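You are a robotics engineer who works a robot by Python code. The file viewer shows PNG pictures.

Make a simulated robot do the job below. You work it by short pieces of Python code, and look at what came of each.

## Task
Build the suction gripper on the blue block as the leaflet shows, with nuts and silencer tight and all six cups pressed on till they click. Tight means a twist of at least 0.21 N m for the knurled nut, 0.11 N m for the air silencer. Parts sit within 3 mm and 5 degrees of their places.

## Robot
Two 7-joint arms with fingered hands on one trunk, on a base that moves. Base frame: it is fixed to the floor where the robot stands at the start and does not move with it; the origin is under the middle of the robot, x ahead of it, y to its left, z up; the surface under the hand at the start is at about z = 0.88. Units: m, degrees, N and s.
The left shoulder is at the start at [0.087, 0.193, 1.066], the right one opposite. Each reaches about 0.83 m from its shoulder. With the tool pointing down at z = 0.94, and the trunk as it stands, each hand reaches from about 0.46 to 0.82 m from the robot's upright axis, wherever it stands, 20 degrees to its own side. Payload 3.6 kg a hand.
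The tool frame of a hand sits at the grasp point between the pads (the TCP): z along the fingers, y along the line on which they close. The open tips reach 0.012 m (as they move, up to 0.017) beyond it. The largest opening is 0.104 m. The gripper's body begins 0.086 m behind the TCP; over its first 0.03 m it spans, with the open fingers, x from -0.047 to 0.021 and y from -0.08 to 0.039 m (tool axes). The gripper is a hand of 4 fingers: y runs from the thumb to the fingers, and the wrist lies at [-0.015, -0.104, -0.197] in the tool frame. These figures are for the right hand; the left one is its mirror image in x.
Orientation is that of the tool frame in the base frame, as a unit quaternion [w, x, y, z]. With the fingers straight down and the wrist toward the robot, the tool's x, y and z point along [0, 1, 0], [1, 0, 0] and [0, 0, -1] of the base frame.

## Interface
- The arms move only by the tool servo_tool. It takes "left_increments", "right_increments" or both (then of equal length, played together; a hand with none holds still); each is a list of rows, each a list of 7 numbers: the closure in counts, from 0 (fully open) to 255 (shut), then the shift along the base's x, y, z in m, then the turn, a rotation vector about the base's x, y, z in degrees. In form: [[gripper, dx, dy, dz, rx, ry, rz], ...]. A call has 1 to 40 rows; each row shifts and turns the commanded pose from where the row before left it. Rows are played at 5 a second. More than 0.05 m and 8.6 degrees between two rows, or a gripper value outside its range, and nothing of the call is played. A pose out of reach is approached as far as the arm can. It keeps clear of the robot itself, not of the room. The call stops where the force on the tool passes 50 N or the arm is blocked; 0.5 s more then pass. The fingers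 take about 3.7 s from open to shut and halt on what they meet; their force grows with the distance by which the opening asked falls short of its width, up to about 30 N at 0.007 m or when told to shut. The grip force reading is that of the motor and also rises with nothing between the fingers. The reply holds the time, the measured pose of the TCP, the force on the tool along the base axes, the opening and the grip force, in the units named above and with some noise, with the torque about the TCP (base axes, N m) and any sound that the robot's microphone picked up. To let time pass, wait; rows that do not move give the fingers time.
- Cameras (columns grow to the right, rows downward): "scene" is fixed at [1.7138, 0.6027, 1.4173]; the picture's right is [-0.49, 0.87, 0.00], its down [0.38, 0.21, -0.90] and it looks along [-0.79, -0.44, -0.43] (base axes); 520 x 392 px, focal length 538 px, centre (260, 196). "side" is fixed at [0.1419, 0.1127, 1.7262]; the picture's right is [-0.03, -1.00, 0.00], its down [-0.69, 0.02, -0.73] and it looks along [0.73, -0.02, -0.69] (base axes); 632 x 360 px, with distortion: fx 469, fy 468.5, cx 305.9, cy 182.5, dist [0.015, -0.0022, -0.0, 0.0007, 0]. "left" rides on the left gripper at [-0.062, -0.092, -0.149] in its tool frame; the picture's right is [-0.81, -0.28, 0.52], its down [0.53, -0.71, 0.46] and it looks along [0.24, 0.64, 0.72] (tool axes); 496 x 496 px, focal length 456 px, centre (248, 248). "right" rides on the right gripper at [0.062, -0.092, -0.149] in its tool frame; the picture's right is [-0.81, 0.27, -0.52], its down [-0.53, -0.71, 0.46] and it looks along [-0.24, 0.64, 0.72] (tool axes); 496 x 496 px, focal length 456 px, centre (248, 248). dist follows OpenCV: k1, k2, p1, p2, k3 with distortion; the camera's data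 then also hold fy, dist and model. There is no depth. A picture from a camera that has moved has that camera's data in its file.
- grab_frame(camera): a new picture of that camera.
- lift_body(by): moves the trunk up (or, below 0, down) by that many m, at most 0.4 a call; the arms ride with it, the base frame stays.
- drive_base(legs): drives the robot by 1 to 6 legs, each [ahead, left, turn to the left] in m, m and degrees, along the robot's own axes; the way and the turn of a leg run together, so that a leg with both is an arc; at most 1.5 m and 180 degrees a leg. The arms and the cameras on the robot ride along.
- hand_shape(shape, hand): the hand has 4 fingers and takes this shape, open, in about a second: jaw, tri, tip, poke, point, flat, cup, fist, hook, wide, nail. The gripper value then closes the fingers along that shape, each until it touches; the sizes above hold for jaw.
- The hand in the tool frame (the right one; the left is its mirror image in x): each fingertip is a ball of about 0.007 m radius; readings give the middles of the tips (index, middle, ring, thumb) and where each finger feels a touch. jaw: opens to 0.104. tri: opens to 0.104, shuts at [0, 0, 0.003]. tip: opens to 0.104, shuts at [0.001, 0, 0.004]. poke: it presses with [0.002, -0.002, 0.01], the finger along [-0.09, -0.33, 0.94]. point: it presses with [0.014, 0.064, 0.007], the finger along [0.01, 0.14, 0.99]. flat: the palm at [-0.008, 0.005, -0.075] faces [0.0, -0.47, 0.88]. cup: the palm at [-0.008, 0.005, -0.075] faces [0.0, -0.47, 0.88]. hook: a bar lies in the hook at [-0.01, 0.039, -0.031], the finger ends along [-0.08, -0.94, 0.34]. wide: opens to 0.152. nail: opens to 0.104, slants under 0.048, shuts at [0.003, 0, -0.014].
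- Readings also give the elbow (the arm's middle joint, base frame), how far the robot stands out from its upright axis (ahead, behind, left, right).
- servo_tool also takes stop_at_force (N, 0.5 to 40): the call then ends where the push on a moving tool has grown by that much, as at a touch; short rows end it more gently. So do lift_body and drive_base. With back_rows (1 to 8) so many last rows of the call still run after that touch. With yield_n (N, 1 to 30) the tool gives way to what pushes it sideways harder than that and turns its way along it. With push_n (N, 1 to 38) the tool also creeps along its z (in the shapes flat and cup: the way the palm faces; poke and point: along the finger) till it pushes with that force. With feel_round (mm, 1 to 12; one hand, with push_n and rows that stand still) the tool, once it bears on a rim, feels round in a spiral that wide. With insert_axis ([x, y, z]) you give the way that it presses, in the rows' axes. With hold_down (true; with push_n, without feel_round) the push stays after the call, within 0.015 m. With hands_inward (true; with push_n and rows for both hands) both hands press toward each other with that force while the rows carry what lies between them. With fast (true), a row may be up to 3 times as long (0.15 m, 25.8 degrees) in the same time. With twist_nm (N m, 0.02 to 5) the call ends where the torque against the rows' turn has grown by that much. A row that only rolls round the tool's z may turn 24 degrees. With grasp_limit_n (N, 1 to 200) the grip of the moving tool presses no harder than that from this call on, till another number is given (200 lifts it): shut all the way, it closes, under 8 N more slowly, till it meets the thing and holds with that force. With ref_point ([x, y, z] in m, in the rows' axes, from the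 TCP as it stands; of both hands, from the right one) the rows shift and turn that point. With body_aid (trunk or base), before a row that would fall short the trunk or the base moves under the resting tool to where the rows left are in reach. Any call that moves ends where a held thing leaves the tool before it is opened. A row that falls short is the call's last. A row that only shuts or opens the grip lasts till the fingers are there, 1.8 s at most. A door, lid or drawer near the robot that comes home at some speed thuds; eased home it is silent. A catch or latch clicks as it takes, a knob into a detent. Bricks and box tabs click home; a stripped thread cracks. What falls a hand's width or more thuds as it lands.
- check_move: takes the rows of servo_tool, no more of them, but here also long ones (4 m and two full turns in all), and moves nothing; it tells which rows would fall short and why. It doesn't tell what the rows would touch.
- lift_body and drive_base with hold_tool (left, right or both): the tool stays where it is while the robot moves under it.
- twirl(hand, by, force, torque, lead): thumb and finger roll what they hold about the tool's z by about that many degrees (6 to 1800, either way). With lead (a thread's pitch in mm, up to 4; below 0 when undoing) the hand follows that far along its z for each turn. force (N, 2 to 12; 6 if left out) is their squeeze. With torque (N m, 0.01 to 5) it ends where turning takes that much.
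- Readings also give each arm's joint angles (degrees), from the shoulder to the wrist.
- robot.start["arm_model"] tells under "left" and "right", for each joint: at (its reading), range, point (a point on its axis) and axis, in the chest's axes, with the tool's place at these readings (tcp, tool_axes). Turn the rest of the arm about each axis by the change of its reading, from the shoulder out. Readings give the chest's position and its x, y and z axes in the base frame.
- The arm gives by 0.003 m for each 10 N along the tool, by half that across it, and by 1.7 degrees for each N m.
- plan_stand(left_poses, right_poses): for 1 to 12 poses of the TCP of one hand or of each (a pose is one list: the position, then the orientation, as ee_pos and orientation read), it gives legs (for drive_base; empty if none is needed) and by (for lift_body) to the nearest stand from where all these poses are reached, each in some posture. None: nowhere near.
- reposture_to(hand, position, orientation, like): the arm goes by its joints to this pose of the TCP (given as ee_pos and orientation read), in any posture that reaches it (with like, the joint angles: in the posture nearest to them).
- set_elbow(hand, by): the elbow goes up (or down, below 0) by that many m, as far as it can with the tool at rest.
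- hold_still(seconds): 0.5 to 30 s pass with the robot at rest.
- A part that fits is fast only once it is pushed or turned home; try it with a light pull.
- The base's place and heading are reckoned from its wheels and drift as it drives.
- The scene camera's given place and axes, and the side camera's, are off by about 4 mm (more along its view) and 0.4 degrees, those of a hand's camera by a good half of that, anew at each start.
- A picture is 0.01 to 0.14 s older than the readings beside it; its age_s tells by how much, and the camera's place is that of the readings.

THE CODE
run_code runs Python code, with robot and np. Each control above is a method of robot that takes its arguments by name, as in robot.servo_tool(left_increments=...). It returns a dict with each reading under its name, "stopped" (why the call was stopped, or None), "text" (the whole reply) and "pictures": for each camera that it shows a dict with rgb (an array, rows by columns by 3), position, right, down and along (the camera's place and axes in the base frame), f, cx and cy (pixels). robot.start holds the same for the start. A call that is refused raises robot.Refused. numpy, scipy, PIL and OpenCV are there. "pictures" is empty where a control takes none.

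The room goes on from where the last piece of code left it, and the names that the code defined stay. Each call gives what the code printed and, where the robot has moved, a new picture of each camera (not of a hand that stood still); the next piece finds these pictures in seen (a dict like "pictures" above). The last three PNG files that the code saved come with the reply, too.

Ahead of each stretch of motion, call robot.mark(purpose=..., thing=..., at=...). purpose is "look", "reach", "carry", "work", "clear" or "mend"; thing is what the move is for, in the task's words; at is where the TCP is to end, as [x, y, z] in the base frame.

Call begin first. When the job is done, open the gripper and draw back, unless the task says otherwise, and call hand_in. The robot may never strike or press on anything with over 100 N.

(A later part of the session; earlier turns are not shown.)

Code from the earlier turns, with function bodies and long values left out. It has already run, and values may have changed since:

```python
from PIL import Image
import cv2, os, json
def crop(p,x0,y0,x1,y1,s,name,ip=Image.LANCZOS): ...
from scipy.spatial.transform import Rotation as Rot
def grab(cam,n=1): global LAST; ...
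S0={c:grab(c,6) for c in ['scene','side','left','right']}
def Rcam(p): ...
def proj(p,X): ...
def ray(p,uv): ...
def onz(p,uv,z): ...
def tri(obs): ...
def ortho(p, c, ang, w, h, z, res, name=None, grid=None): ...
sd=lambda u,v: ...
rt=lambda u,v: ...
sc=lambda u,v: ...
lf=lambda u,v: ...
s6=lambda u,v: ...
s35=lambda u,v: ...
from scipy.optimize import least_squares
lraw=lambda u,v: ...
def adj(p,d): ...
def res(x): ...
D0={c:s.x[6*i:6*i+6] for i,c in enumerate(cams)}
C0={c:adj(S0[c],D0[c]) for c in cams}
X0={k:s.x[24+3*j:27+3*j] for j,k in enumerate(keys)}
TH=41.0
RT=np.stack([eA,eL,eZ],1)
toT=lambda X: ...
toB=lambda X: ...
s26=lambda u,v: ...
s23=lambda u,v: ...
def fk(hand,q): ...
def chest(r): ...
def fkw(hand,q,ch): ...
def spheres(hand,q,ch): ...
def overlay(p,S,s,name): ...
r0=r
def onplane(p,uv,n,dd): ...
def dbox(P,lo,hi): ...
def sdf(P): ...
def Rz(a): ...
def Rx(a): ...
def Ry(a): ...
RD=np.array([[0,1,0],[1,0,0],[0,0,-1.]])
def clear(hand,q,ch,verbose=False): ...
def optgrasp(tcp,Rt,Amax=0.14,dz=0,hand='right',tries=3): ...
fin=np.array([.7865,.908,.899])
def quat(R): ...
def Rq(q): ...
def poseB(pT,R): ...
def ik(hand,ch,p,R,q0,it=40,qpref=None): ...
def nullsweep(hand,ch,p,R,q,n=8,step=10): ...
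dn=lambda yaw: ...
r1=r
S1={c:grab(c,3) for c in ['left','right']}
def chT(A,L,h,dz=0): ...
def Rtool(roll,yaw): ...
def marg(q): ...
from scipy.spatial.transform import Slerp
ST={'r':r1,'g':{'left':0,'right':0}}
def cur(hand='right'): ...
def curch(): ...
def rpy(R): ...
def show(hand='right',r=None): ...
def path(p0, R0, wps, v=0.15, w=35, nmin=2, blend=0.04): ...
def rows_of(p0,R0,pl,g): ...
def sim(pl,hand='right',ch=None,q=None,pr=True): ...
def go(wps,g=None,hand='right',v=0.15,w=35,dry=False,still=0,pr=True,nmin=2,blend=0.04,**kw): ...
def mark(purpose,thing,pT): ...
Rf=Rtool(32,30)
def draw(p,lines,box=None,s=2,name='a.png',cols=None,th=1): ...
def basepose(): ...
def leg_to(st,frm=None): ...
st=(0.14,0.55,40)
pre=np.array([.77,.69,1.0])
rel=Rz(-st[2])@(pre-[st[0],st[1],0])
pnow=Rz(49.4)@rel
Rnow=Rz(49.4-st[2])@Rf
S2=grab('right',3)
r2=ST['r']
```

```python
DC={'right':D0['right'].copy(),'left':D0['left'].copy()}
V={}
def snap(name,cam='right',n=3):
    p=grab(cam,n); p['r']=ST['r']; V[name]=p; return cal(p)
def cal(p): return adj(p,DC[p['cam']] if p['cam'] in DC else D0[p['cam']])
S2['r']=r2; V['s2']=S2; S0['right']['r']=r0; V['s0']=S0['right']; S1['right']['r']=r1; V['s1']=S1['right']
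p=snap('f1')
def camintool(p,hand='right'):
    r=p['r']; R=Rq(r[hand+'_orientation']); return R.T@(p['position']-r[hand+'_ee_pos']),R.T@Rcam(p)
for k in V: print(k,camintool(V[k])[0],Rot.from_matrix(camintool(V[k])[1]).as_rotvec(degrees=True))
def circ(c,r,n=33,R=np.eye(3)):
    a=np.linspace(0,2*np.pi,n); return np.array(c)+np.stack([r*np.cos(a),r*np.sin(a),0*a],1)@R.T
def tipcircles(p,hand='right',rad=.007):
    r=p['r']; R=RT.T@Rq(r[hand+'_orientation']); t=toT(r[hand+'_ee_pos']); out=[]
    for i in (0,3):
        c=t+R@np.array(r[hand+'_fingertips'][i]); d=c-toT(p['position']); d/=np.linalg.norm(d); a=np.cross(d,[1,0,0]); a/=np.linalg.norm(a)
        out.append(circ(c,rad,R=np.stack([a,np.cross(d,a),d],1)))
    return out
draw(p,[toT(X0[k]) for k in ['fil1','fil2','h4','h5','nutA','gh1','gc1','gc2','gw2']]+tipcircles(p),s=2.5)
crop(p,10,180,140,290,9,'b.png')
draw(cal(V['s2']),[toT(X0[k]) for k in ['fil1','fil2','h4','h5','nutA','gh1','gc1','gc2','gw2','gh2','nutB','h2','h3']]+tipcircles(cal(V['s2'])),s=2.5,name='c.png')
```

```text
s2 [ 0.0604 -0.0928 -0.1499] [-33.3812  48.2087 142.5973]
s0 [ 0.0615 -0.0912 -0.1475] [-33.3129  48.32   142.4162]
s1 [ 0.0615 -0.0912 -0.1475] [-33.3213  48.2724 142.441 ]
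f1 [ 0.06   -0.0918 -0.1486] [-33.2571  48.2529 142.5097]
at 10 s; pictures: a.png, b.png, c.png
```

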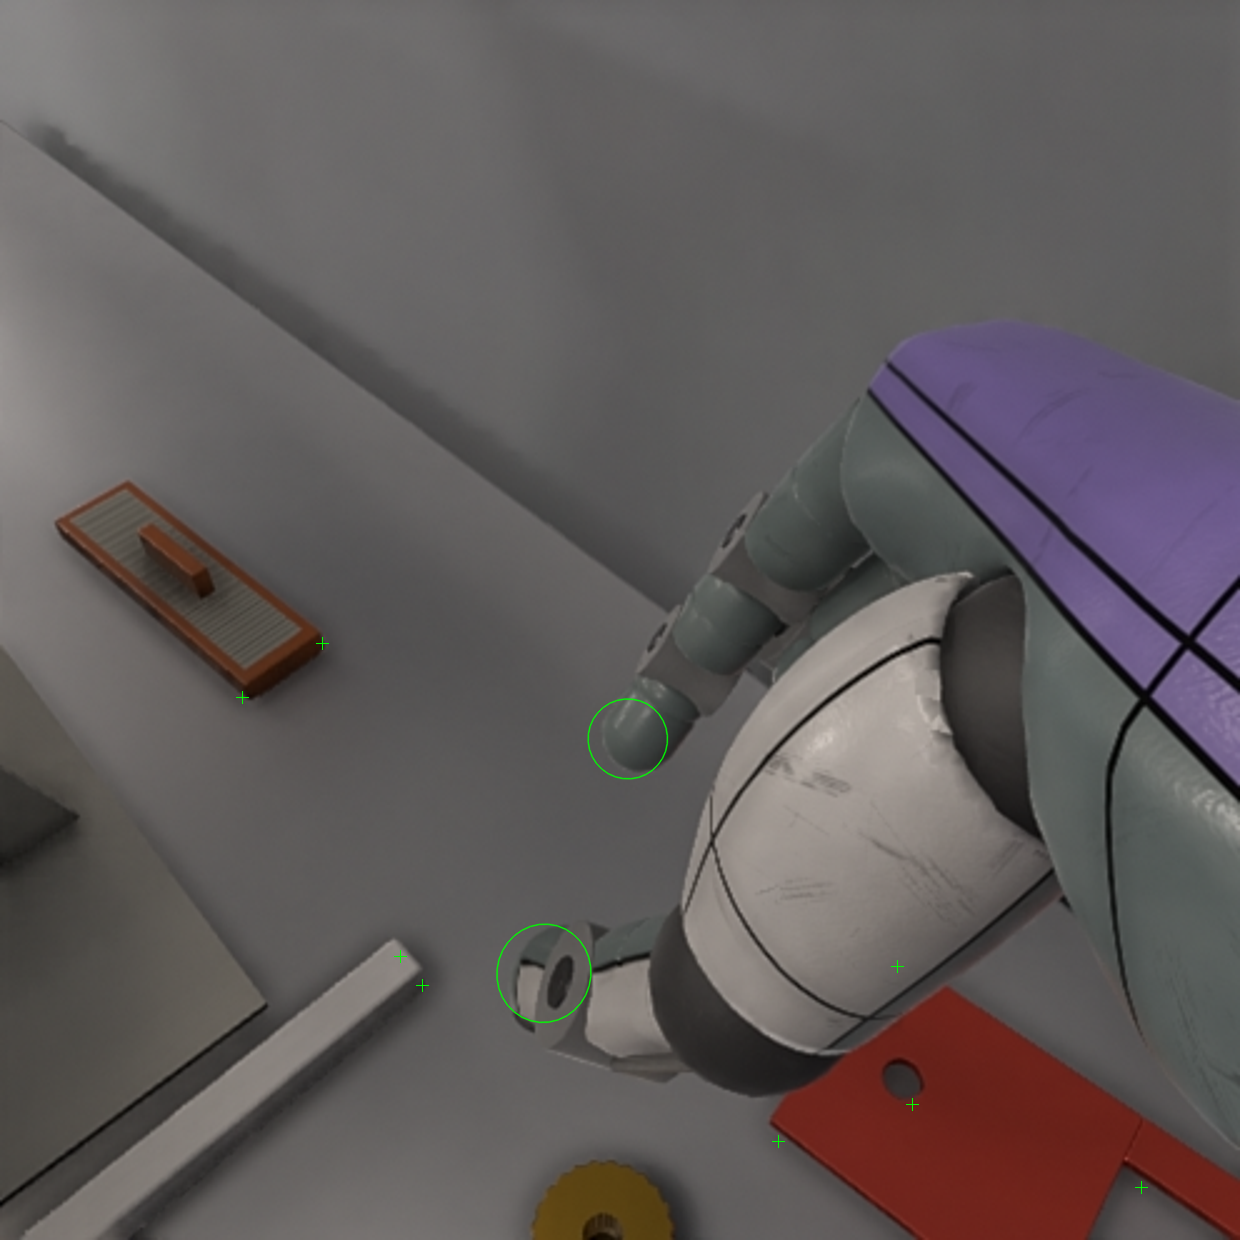

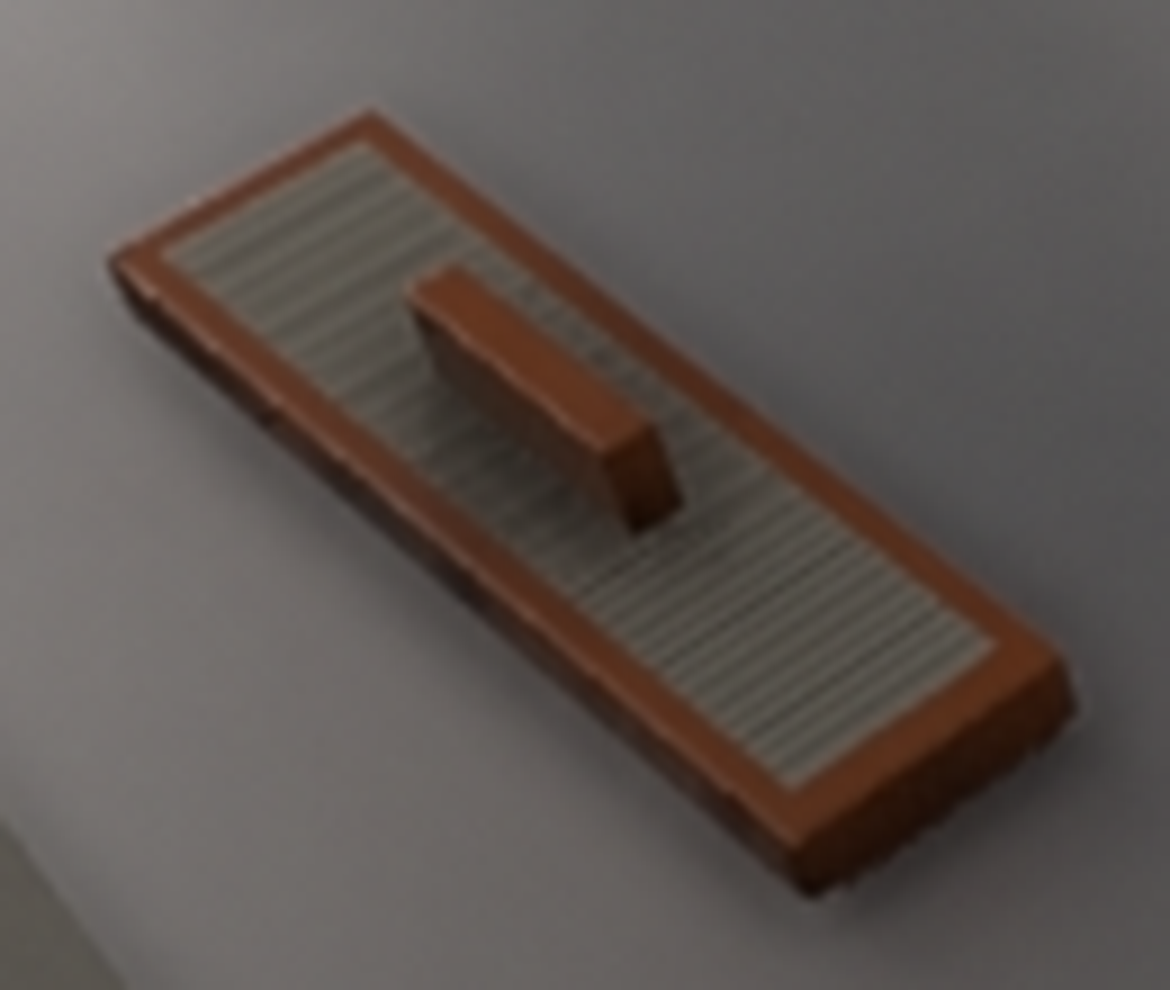

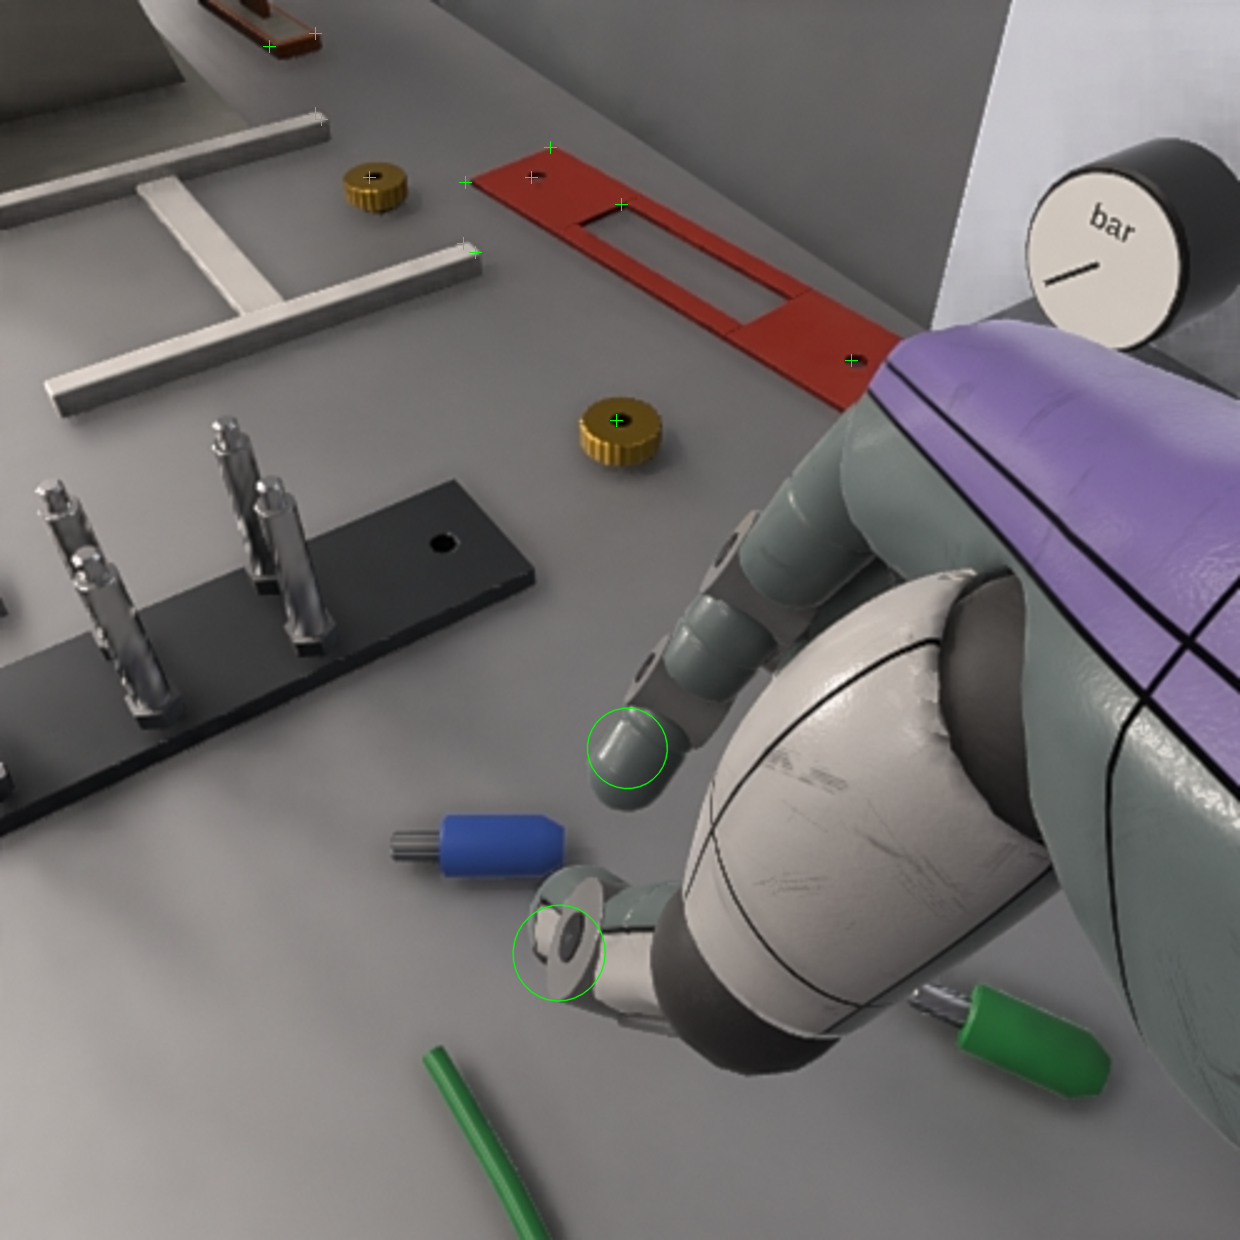

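```python
def settle(s=0.5,pr=False,hand='right'):
    ST['r']=robot.hold_still(seconds=s)
    if pr: show(hand)
settle(pr=True); p=snap('f1')
print(camintool(V['f1'])[0],Rot.from_matrix(camintool(V['f1'])[1]).as_rotvec(degrees=True))
def pT(p,uv,z): return toT(onz(p,np.array(uv,float),z))
def prT(p,X): return proj(p,toB(np.atleast_2d(X)))
c9=lambda u,v:np.array([10+u/9,180+v/9])
obs=[((-1,1,1,0),c9(108,260)),((1,1,1,0),c9(371,106)),((1,-1,1,0),c9(1064,655)),((-1,-1,1,0),c9(792,845)),((-1,-1,0,0),c9(812,900)),((1,-1,0,0),c9(1080,712)),((-1,1,0,0),c9(130,310)),
((-1,1,1,1),c9(405,291)),((1,1,1,1),c9(457,262)),((1,-1,1,1),c9(654,422)),((-1,-1,1,1),c9(601,455)),((-1,-1,0,1),c9(633,540)),((1,-1,0,1),c9(686,507))]
def filpts(x,zt=.881):
    A,L,yaw,w,l,h,fw,fl,fh=x; out=[]
    for (a,b,c,f),uv in obs:
        loc=np.array([a*fw/2,b*fl/2,h+c*fh]) if f else np.array([a*w/2,b*l/2,c*h])
        out.append(np.array([A,L,zt])+Rz(yaw)@loc)
    return np.array(out)
s=least_squares(lambda x:(prT(p,filpts(x))-np.array([o[1] for o in obs])).ravel(),[.786,.908,4,.03,.108,.008,.005,.03,.01]); print(s.x,np.abs(s.fun).max())
print('rib corner',pT(p,(76/2.5,817/2.5),.884),'leaf base corner',pT(p,(266/2.5,1005/2.5),.884))
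for k,uv in {'h4':(394,938),'h5':(421,967),'gh1':(902,1078),'gc1':(770,1120),'gw2':(1127,1160)}.items(): print(k,pT(p,np.array(uv)/2.5,X0[k][2])-toT(X0[k]))
print('rib corner s2',pT(cal(V['s2']),(185/2.5,82/2.5),.884))
```

```text
t 10.9 right p [0.773  0.6912 1.0018] ypr [29.58 -0.12 31.9 ] F [ 0.18 -0.34 -0.11] M [ 0.04 -0.01 -0.03] w 0.0318 gf 0.0 stop None
   q [73.3, 67.3, -35.0, 99.6, -101.5, 57.4, -137.1] tips [0.0001, 0.0229, 0.0043] [0.001, -0.0231, 0.0029]
[ 0.0599 -0.0918 -0.1486] [-33.2477  48.2581 142.5123]
[0.79   0.9118 4.1565 0.0291 0.1095 0.0075 0.0055 0.0306 0.0116] 0.5963531120602852
rib corner [0.7207 0.8515 0.884 ] leaf base corner [0.7288 0.7673 0.884 ]
h4 [0.0019 0.0053 0.    ]
h5 [0.0028 0.0042 0.    ]
gh1 [0.0034 0.0056 0.    ]
gc1 [0.0025 0.0047 0.    ]
gw2 [0.0029 0.0055 0.    ]
rib corner s2 [0.7209 0.8446 0.884 ]
at 11 s; pictures: scene, side
```

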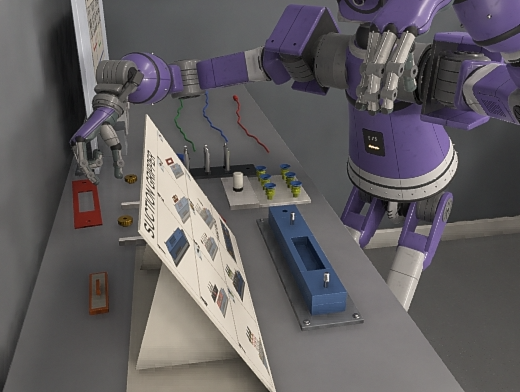

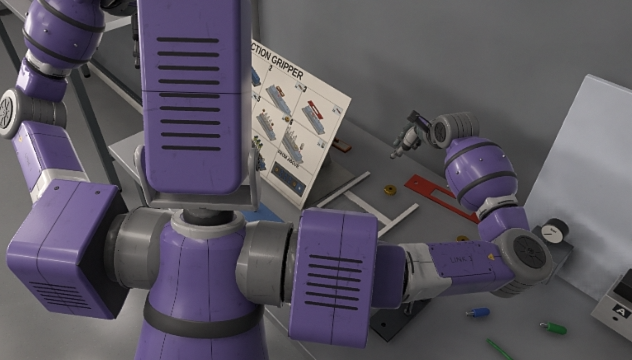

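```python
sdf0=sdf; OFF=np.array([.003,.005,0])
def sdf(P): return sdf0(P-OFF)
finc=np.array([.79,.9118,.896])
for roll,yaw in [(32,30),(36,30),(36,24),(40,24),(40,18)]:
    R=Rtool(roll,yaw); t=finc-R@[0,0,.003]
    q=sim(path(*cur(),[([.80,.79,.945],R),(t+[0,0,.02],R)])); print(roll,yaw,clear('right',q,curch(),4))
    q,e=ik('right',curch(),t,R,q); print('     ',clear('right',q,curch(),4))
settle(); ps=adj(grab('scene',3),D0['scene']); crop(ps,60,40,200,190,7,'a.png')
pd=adj(grab('side',3),D0['side']); crop(pd,370,90,530,220,7,'b.png')
```

```text
sim rows 11 worst (0.018, 'stems', 'elbow', 6) err 0.0001 marg 32 q [  89.   27.  -48.   61. -122.   52. -140.]
32 30 [('leaf', 'wrist', 0.024), ('leaf', 'cam', 0.029), ('leaf', 'fore', 0.031), ('rib', 'cam', 0.033)]
      [('rib', 'cam', 0.028), ('leaf', 'wrist', 0.034), ('leaf', 'fore', 0.038), ('leaf', 'fore', 0.038)]
sim rows 11 worst (0.014, 'stems', 'elbow', 6) err 0.0001 marg 31 q [  87.   28.  -47.   61. -118.   49. -141.]
36 30 [('leaf', 'wrist', 0.033), ('leaf', 'cam', 0.036), ('wall', 'palm', 0.037), ('rib', 'cam', 0.041)]
      [('rib', 'cam', 0.037), ('wall', 'palm', 0.037), ('table', 'palm', 0.037), ('stems', 'elbow', 0.039)]
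sim rows 11 worst (0.01, 'stems', 'elbow', 6) err 0.0001 marg 36 q [  86.   29.  -47.   66. -127.   50. -129.]
36 24 [('leaf', 'wrist', 0.019), ('leaf', 'cam', 0.028), ('rib', 'cam', 0.031), ('leaf', 'fore', 0.033)]
      [('rib', 'cam', 0.026), ('leaf', 'wrist', 0.029), ('stems', 'elbow', 0.029), ('table', 'palm', 0.037)]
sim rows 11 worst (0.004, 'stems', 'elbow', 7) err 0.0001 marg 35 q [  84.   29.  -46.   66. -124.   47. -130.]
40 24 [('stems', 'elbow', 0.026), ('leaf', 'wrist', 0.029), ('leaf', 'cam', 0.034), ('rib', 'cam', 0.039)]
      [('stems', 'elbow', 0.022), ('table', 'palm', 0.033), ('rib', 'cam', 0.034), ('tray', 'elbow', 0.037)]
sim rows 11 worst (-0.001, 'stems', 'elbow', 7) err 0.0001 marg 30 q [  83.   30.  -46.   71. -134.   48. -117.]
40 18 [('leaf', 'wrist', 0.014), ('stems', 'elbow', 0.019), ('leaf', 'cam', 0.026), ('rib', 'cam', 0.027)]
      [('stems', 'elbow', 0.014), ('rib', 'cam', 0.022), ('leaf', 'wrist', 0.024), ('tray', 'elbow', 0.031)]
at 11 s; pictures: scene, side, a.png, b.png
```

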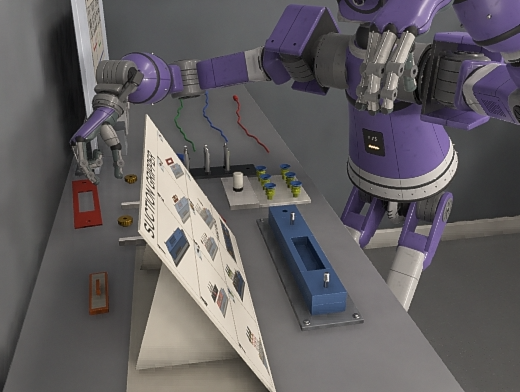

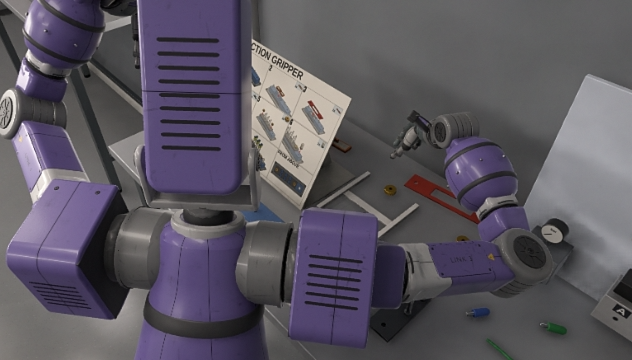

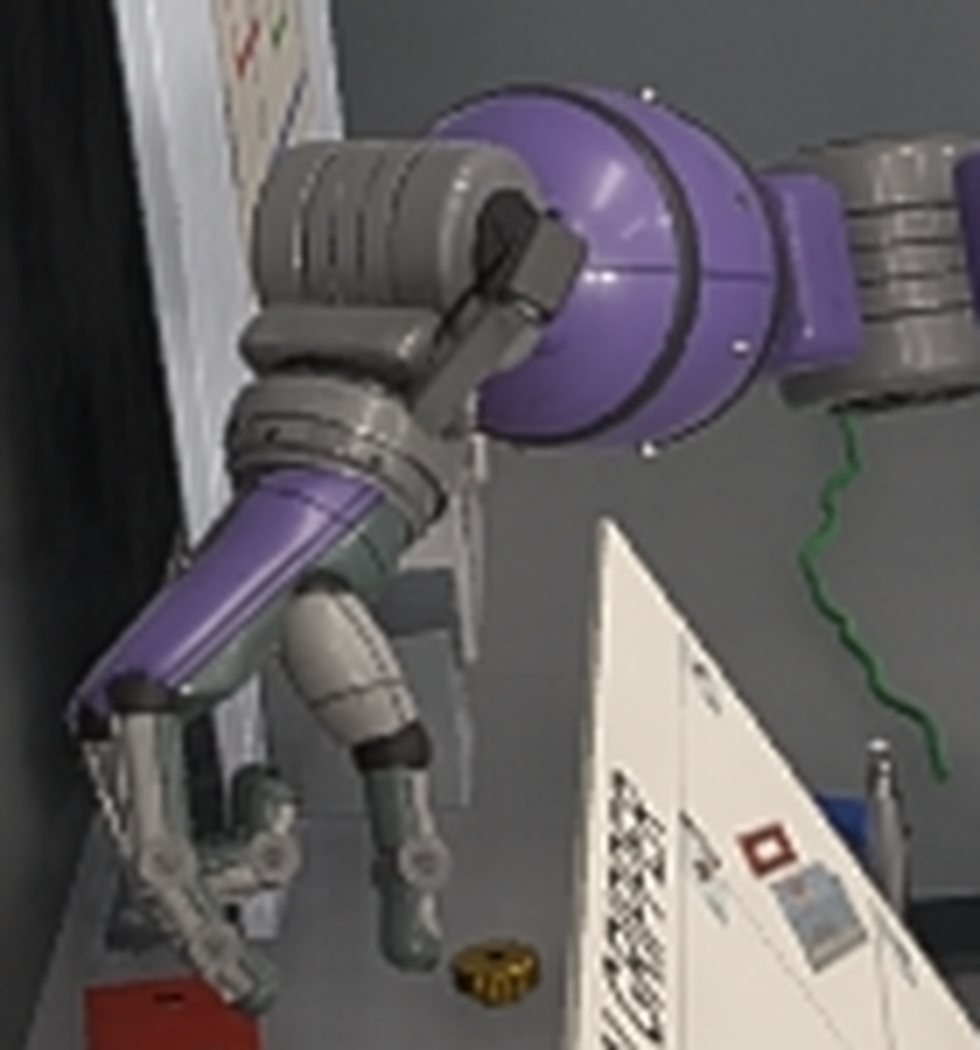

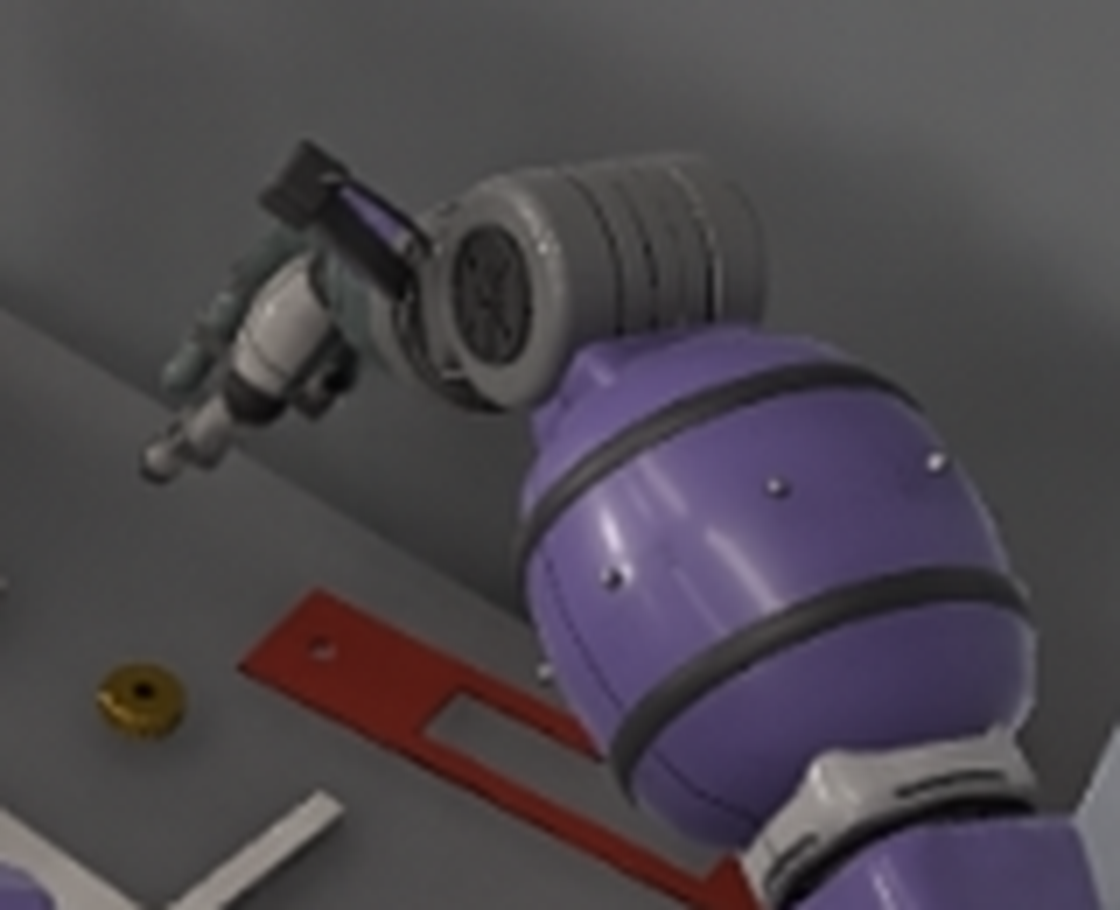

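```python
Rf=Rtool(34,25); t=finc-Rf@[0,0,.003]
wp=[([.795,.80,.96],Rf),(t+[0,0,.022],Rf)]
go(wp,dry=True,v=.12)
mark('reach','filter insert',t)
go(wp,g=205,v=.12,still=2)
p=snap('f2'); print(camintool(V['f2'])[0])
def box(c,yaw,w,l,z0,z1,R=None):
    R=Rz(yaw) if R is None else R; c=np.array(c,float); q=np.array([[-1,-1],[1,-1],[1,1],[-1,1],[-1,-1]])*[w/2,l/2]
    top=c+np.c_[q,[z1]*5]@R.T; bot=c+np.c_[q,[z0]*5]@R.T
    return [top,bot]+[np.array([top[i],bot[i]]) for i in range(4)]
def filmodel(c,yaw,R=None): return box(c,yaw,.0291,.1095,0,.0075,R)+box(c,yaw,.0055,.0306,.0075,.0191,R)
draw(p,filmodel([.79,.9118,.881],4.16)+tipcircles(p),(80,220,400,496),4)
crop(p,80,220,400,496,4,'b.png')
```

```text
sim rows 12 worst (0.016, 'stems', 'elbow', 7) err 0.0001 marg 36 q [  87.   28.  -48.   65. -127.   51. -130.]
every row is in reach
t 14.4 right p [0.792  0.9107 0.9201] ypr [25.3   0.06 33.92] F [ 0.44 -0.01  0.1 ] M [-0.02  0.01 -0.02] w 0.0212 gf 0.1 stop None
   q [87.4, 28.5, -48.4, 65.0, -126.3, 51.2, -130.3] tips [-0.0004, 0.0171, 0.0037] [0.0001, -0.018, 0.0029]
   >> right joints allow a turn about the tool's z of: [60.0, -20.0]
[ 0.0598 -0.093  -0.1492]
at 14 s; pictures: scene, right, side, a.png, b.png
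```

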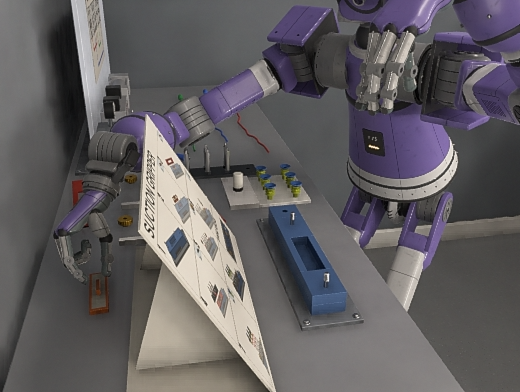

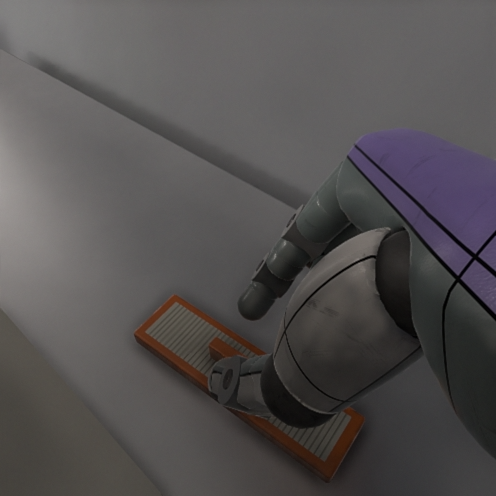

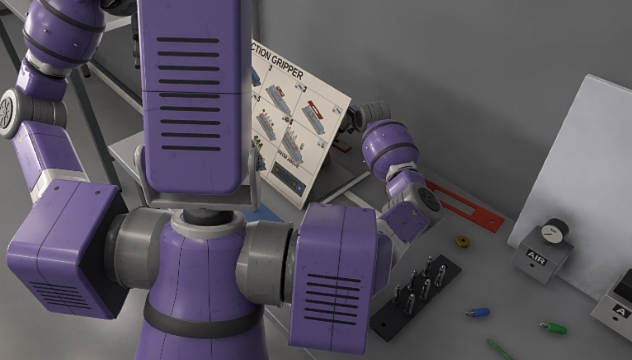

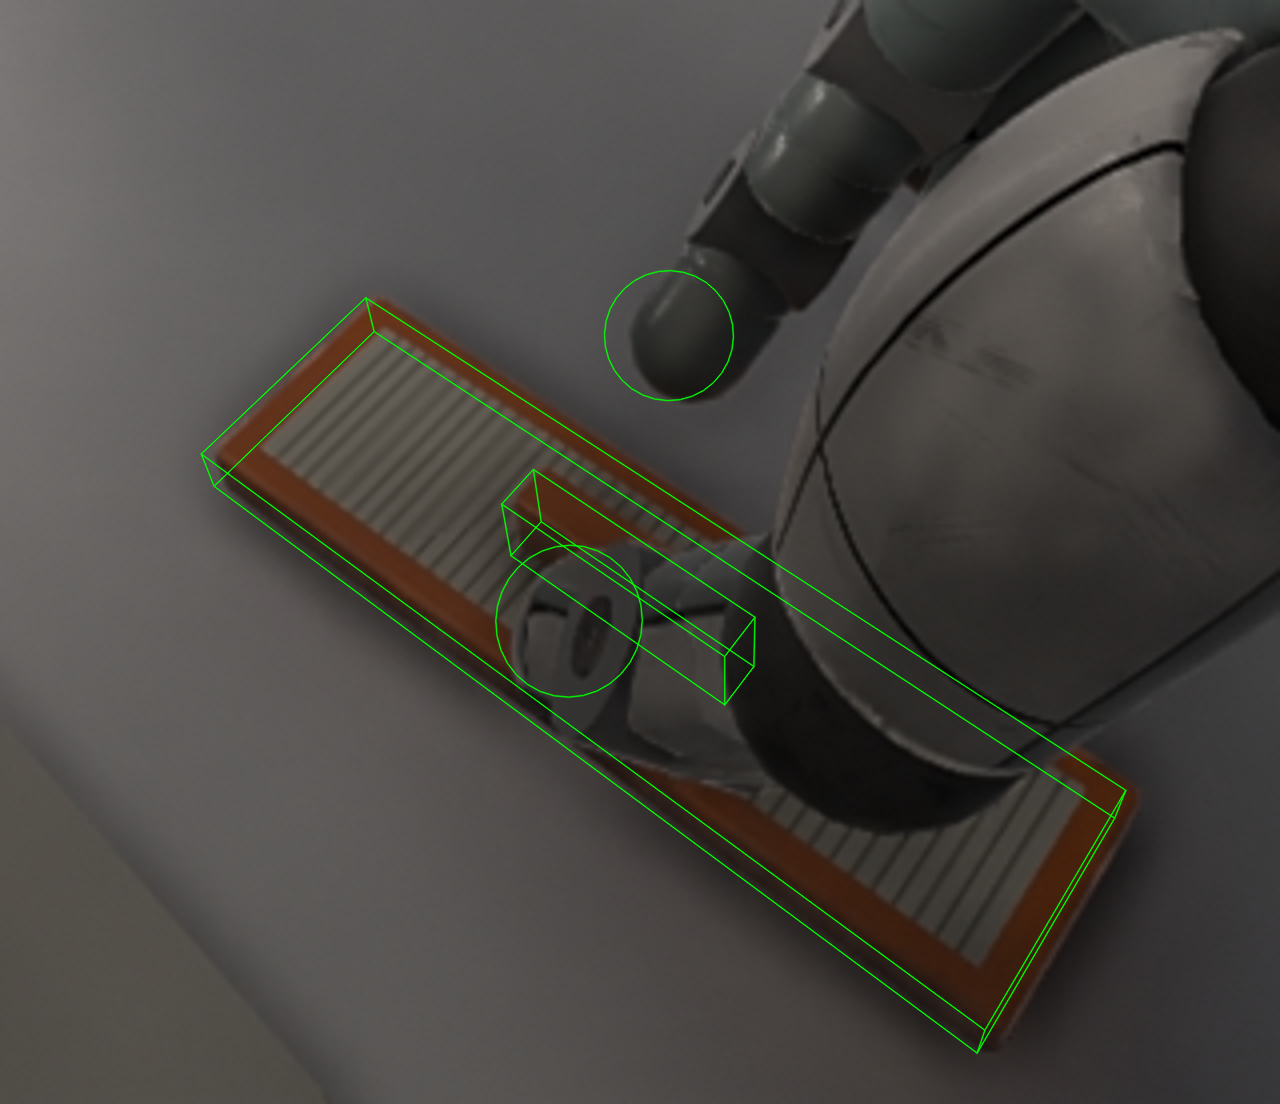

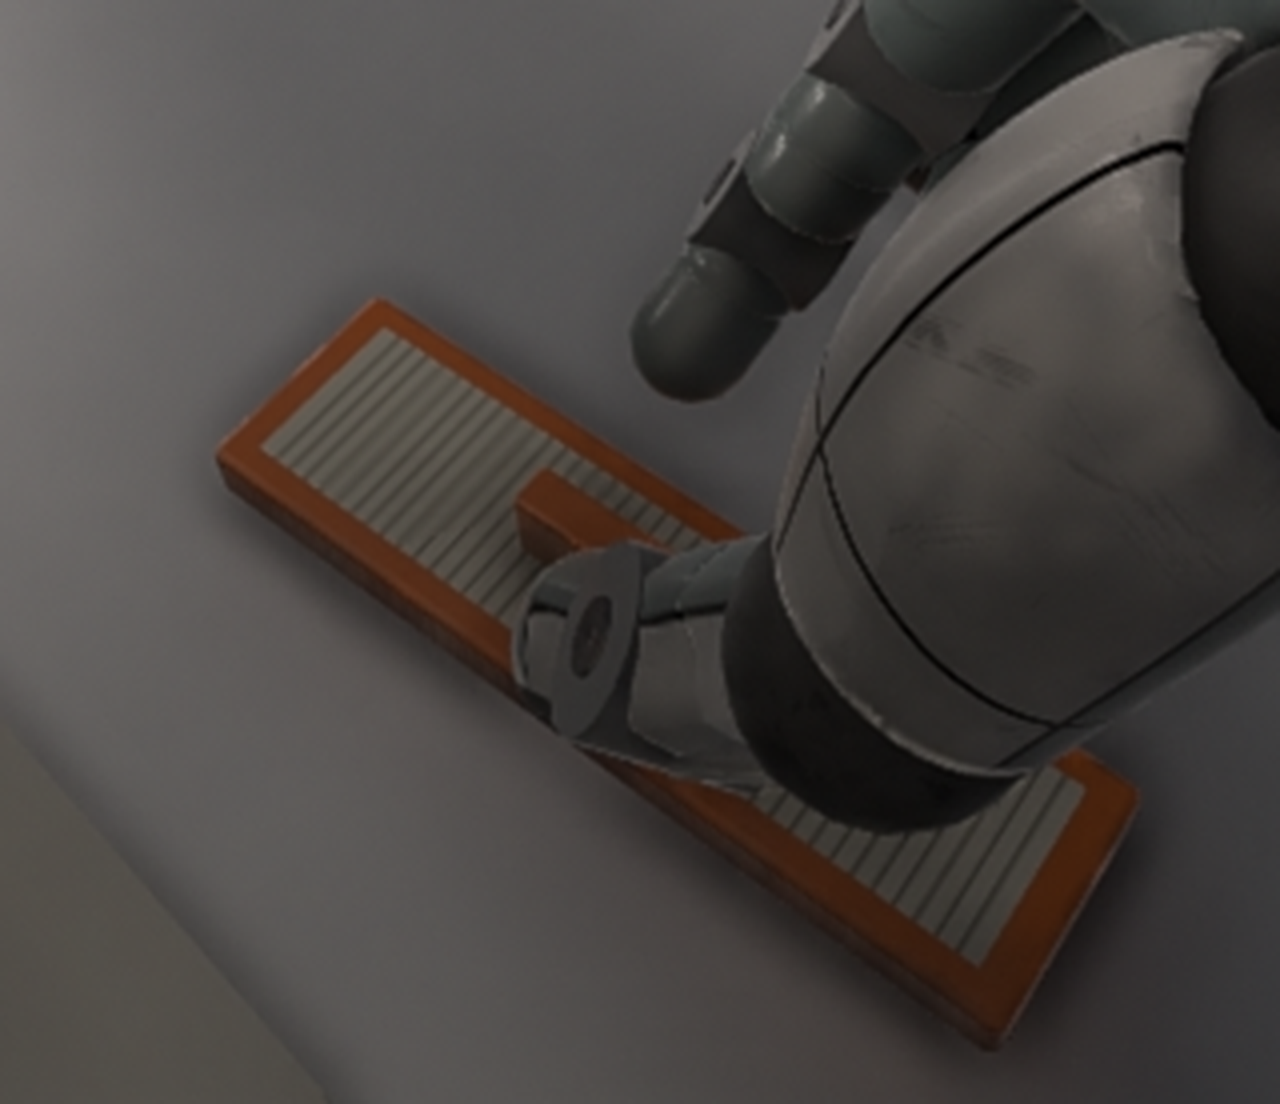

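```python
ks=['s0','f1','f2']
A_=np.vstack([np.c_[Rq(V[k]['r']['right_orientation']),np.eye(3)] for k in ks]+[np.c_[np.eye(3)*.3,np.zeros((3,3))]])
b_=np.concatenate([V[k]['position']-V[k]['r']['right_ee_pos'] for k in ks]+[np.array([.062,-.092,-.149])*.3])
x=np.linalg.lstsq(A_,b_,rcond=None)[0]; print(x,(A_@x-b_)*1000)
def rr(x): return np.concatenate([Rot.from_matrix(Rot.from_rotvec(x[3:]).as_matrix()@Rq(V[k]['r']['right_orientation'])@Rot.from_rotvec(x[:3]).as_matrix()@Rcam(V[k]).T).as_rotvec(degrees=True) for k in ks]+[x[3:]*3])
s=least_squares(rr,np.r_[np.radians([-33.3,48.3,142.4]),0,0,0]); print(np.degrees(s.x),s.fun)
crop(V['s2'],60,0,380,200,4.5,'a.png'); crop(V['f1'],100,350,496,496,4,'b.png')
im=Image.new('RGB',(1500,500))
for i,(k,c) in enumerate([('s1',(275,238)),('f1',(254,295)),('f2',(252,305))]):
    im.paste(Image.fromarray(np.clip(V[k]['rgb']*1.6,0,255).astype(np.uint8)).crop((c[0]-25,c[1]-25,c[0]+25,c[1]+25)).resize((500,500),Image.BICUBIC),(500*i,0))
im.save('c.png')
```

```text
[ 0.0616 -0.0912 -0.1504 -0.0009 -0.0001 -0.0024] [-0.8838 -0.006   0.4775 -0.1712  0.0878 -0.0056  1.055  -0.0819 -0.4719 -0.134   0.25   -0.4203]
[-33.6699  48.4145 142.1587   0.3619   0.1418  -0.1135] [ 0.0702 -0.0115 -0.0352 -0.0555  0.0213 -0.116  -0.0158 -0.0102  0.1515  0.0189  0.0074 -0.0059]
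at 14 s; pictures: a.png, b.png, c.png
```

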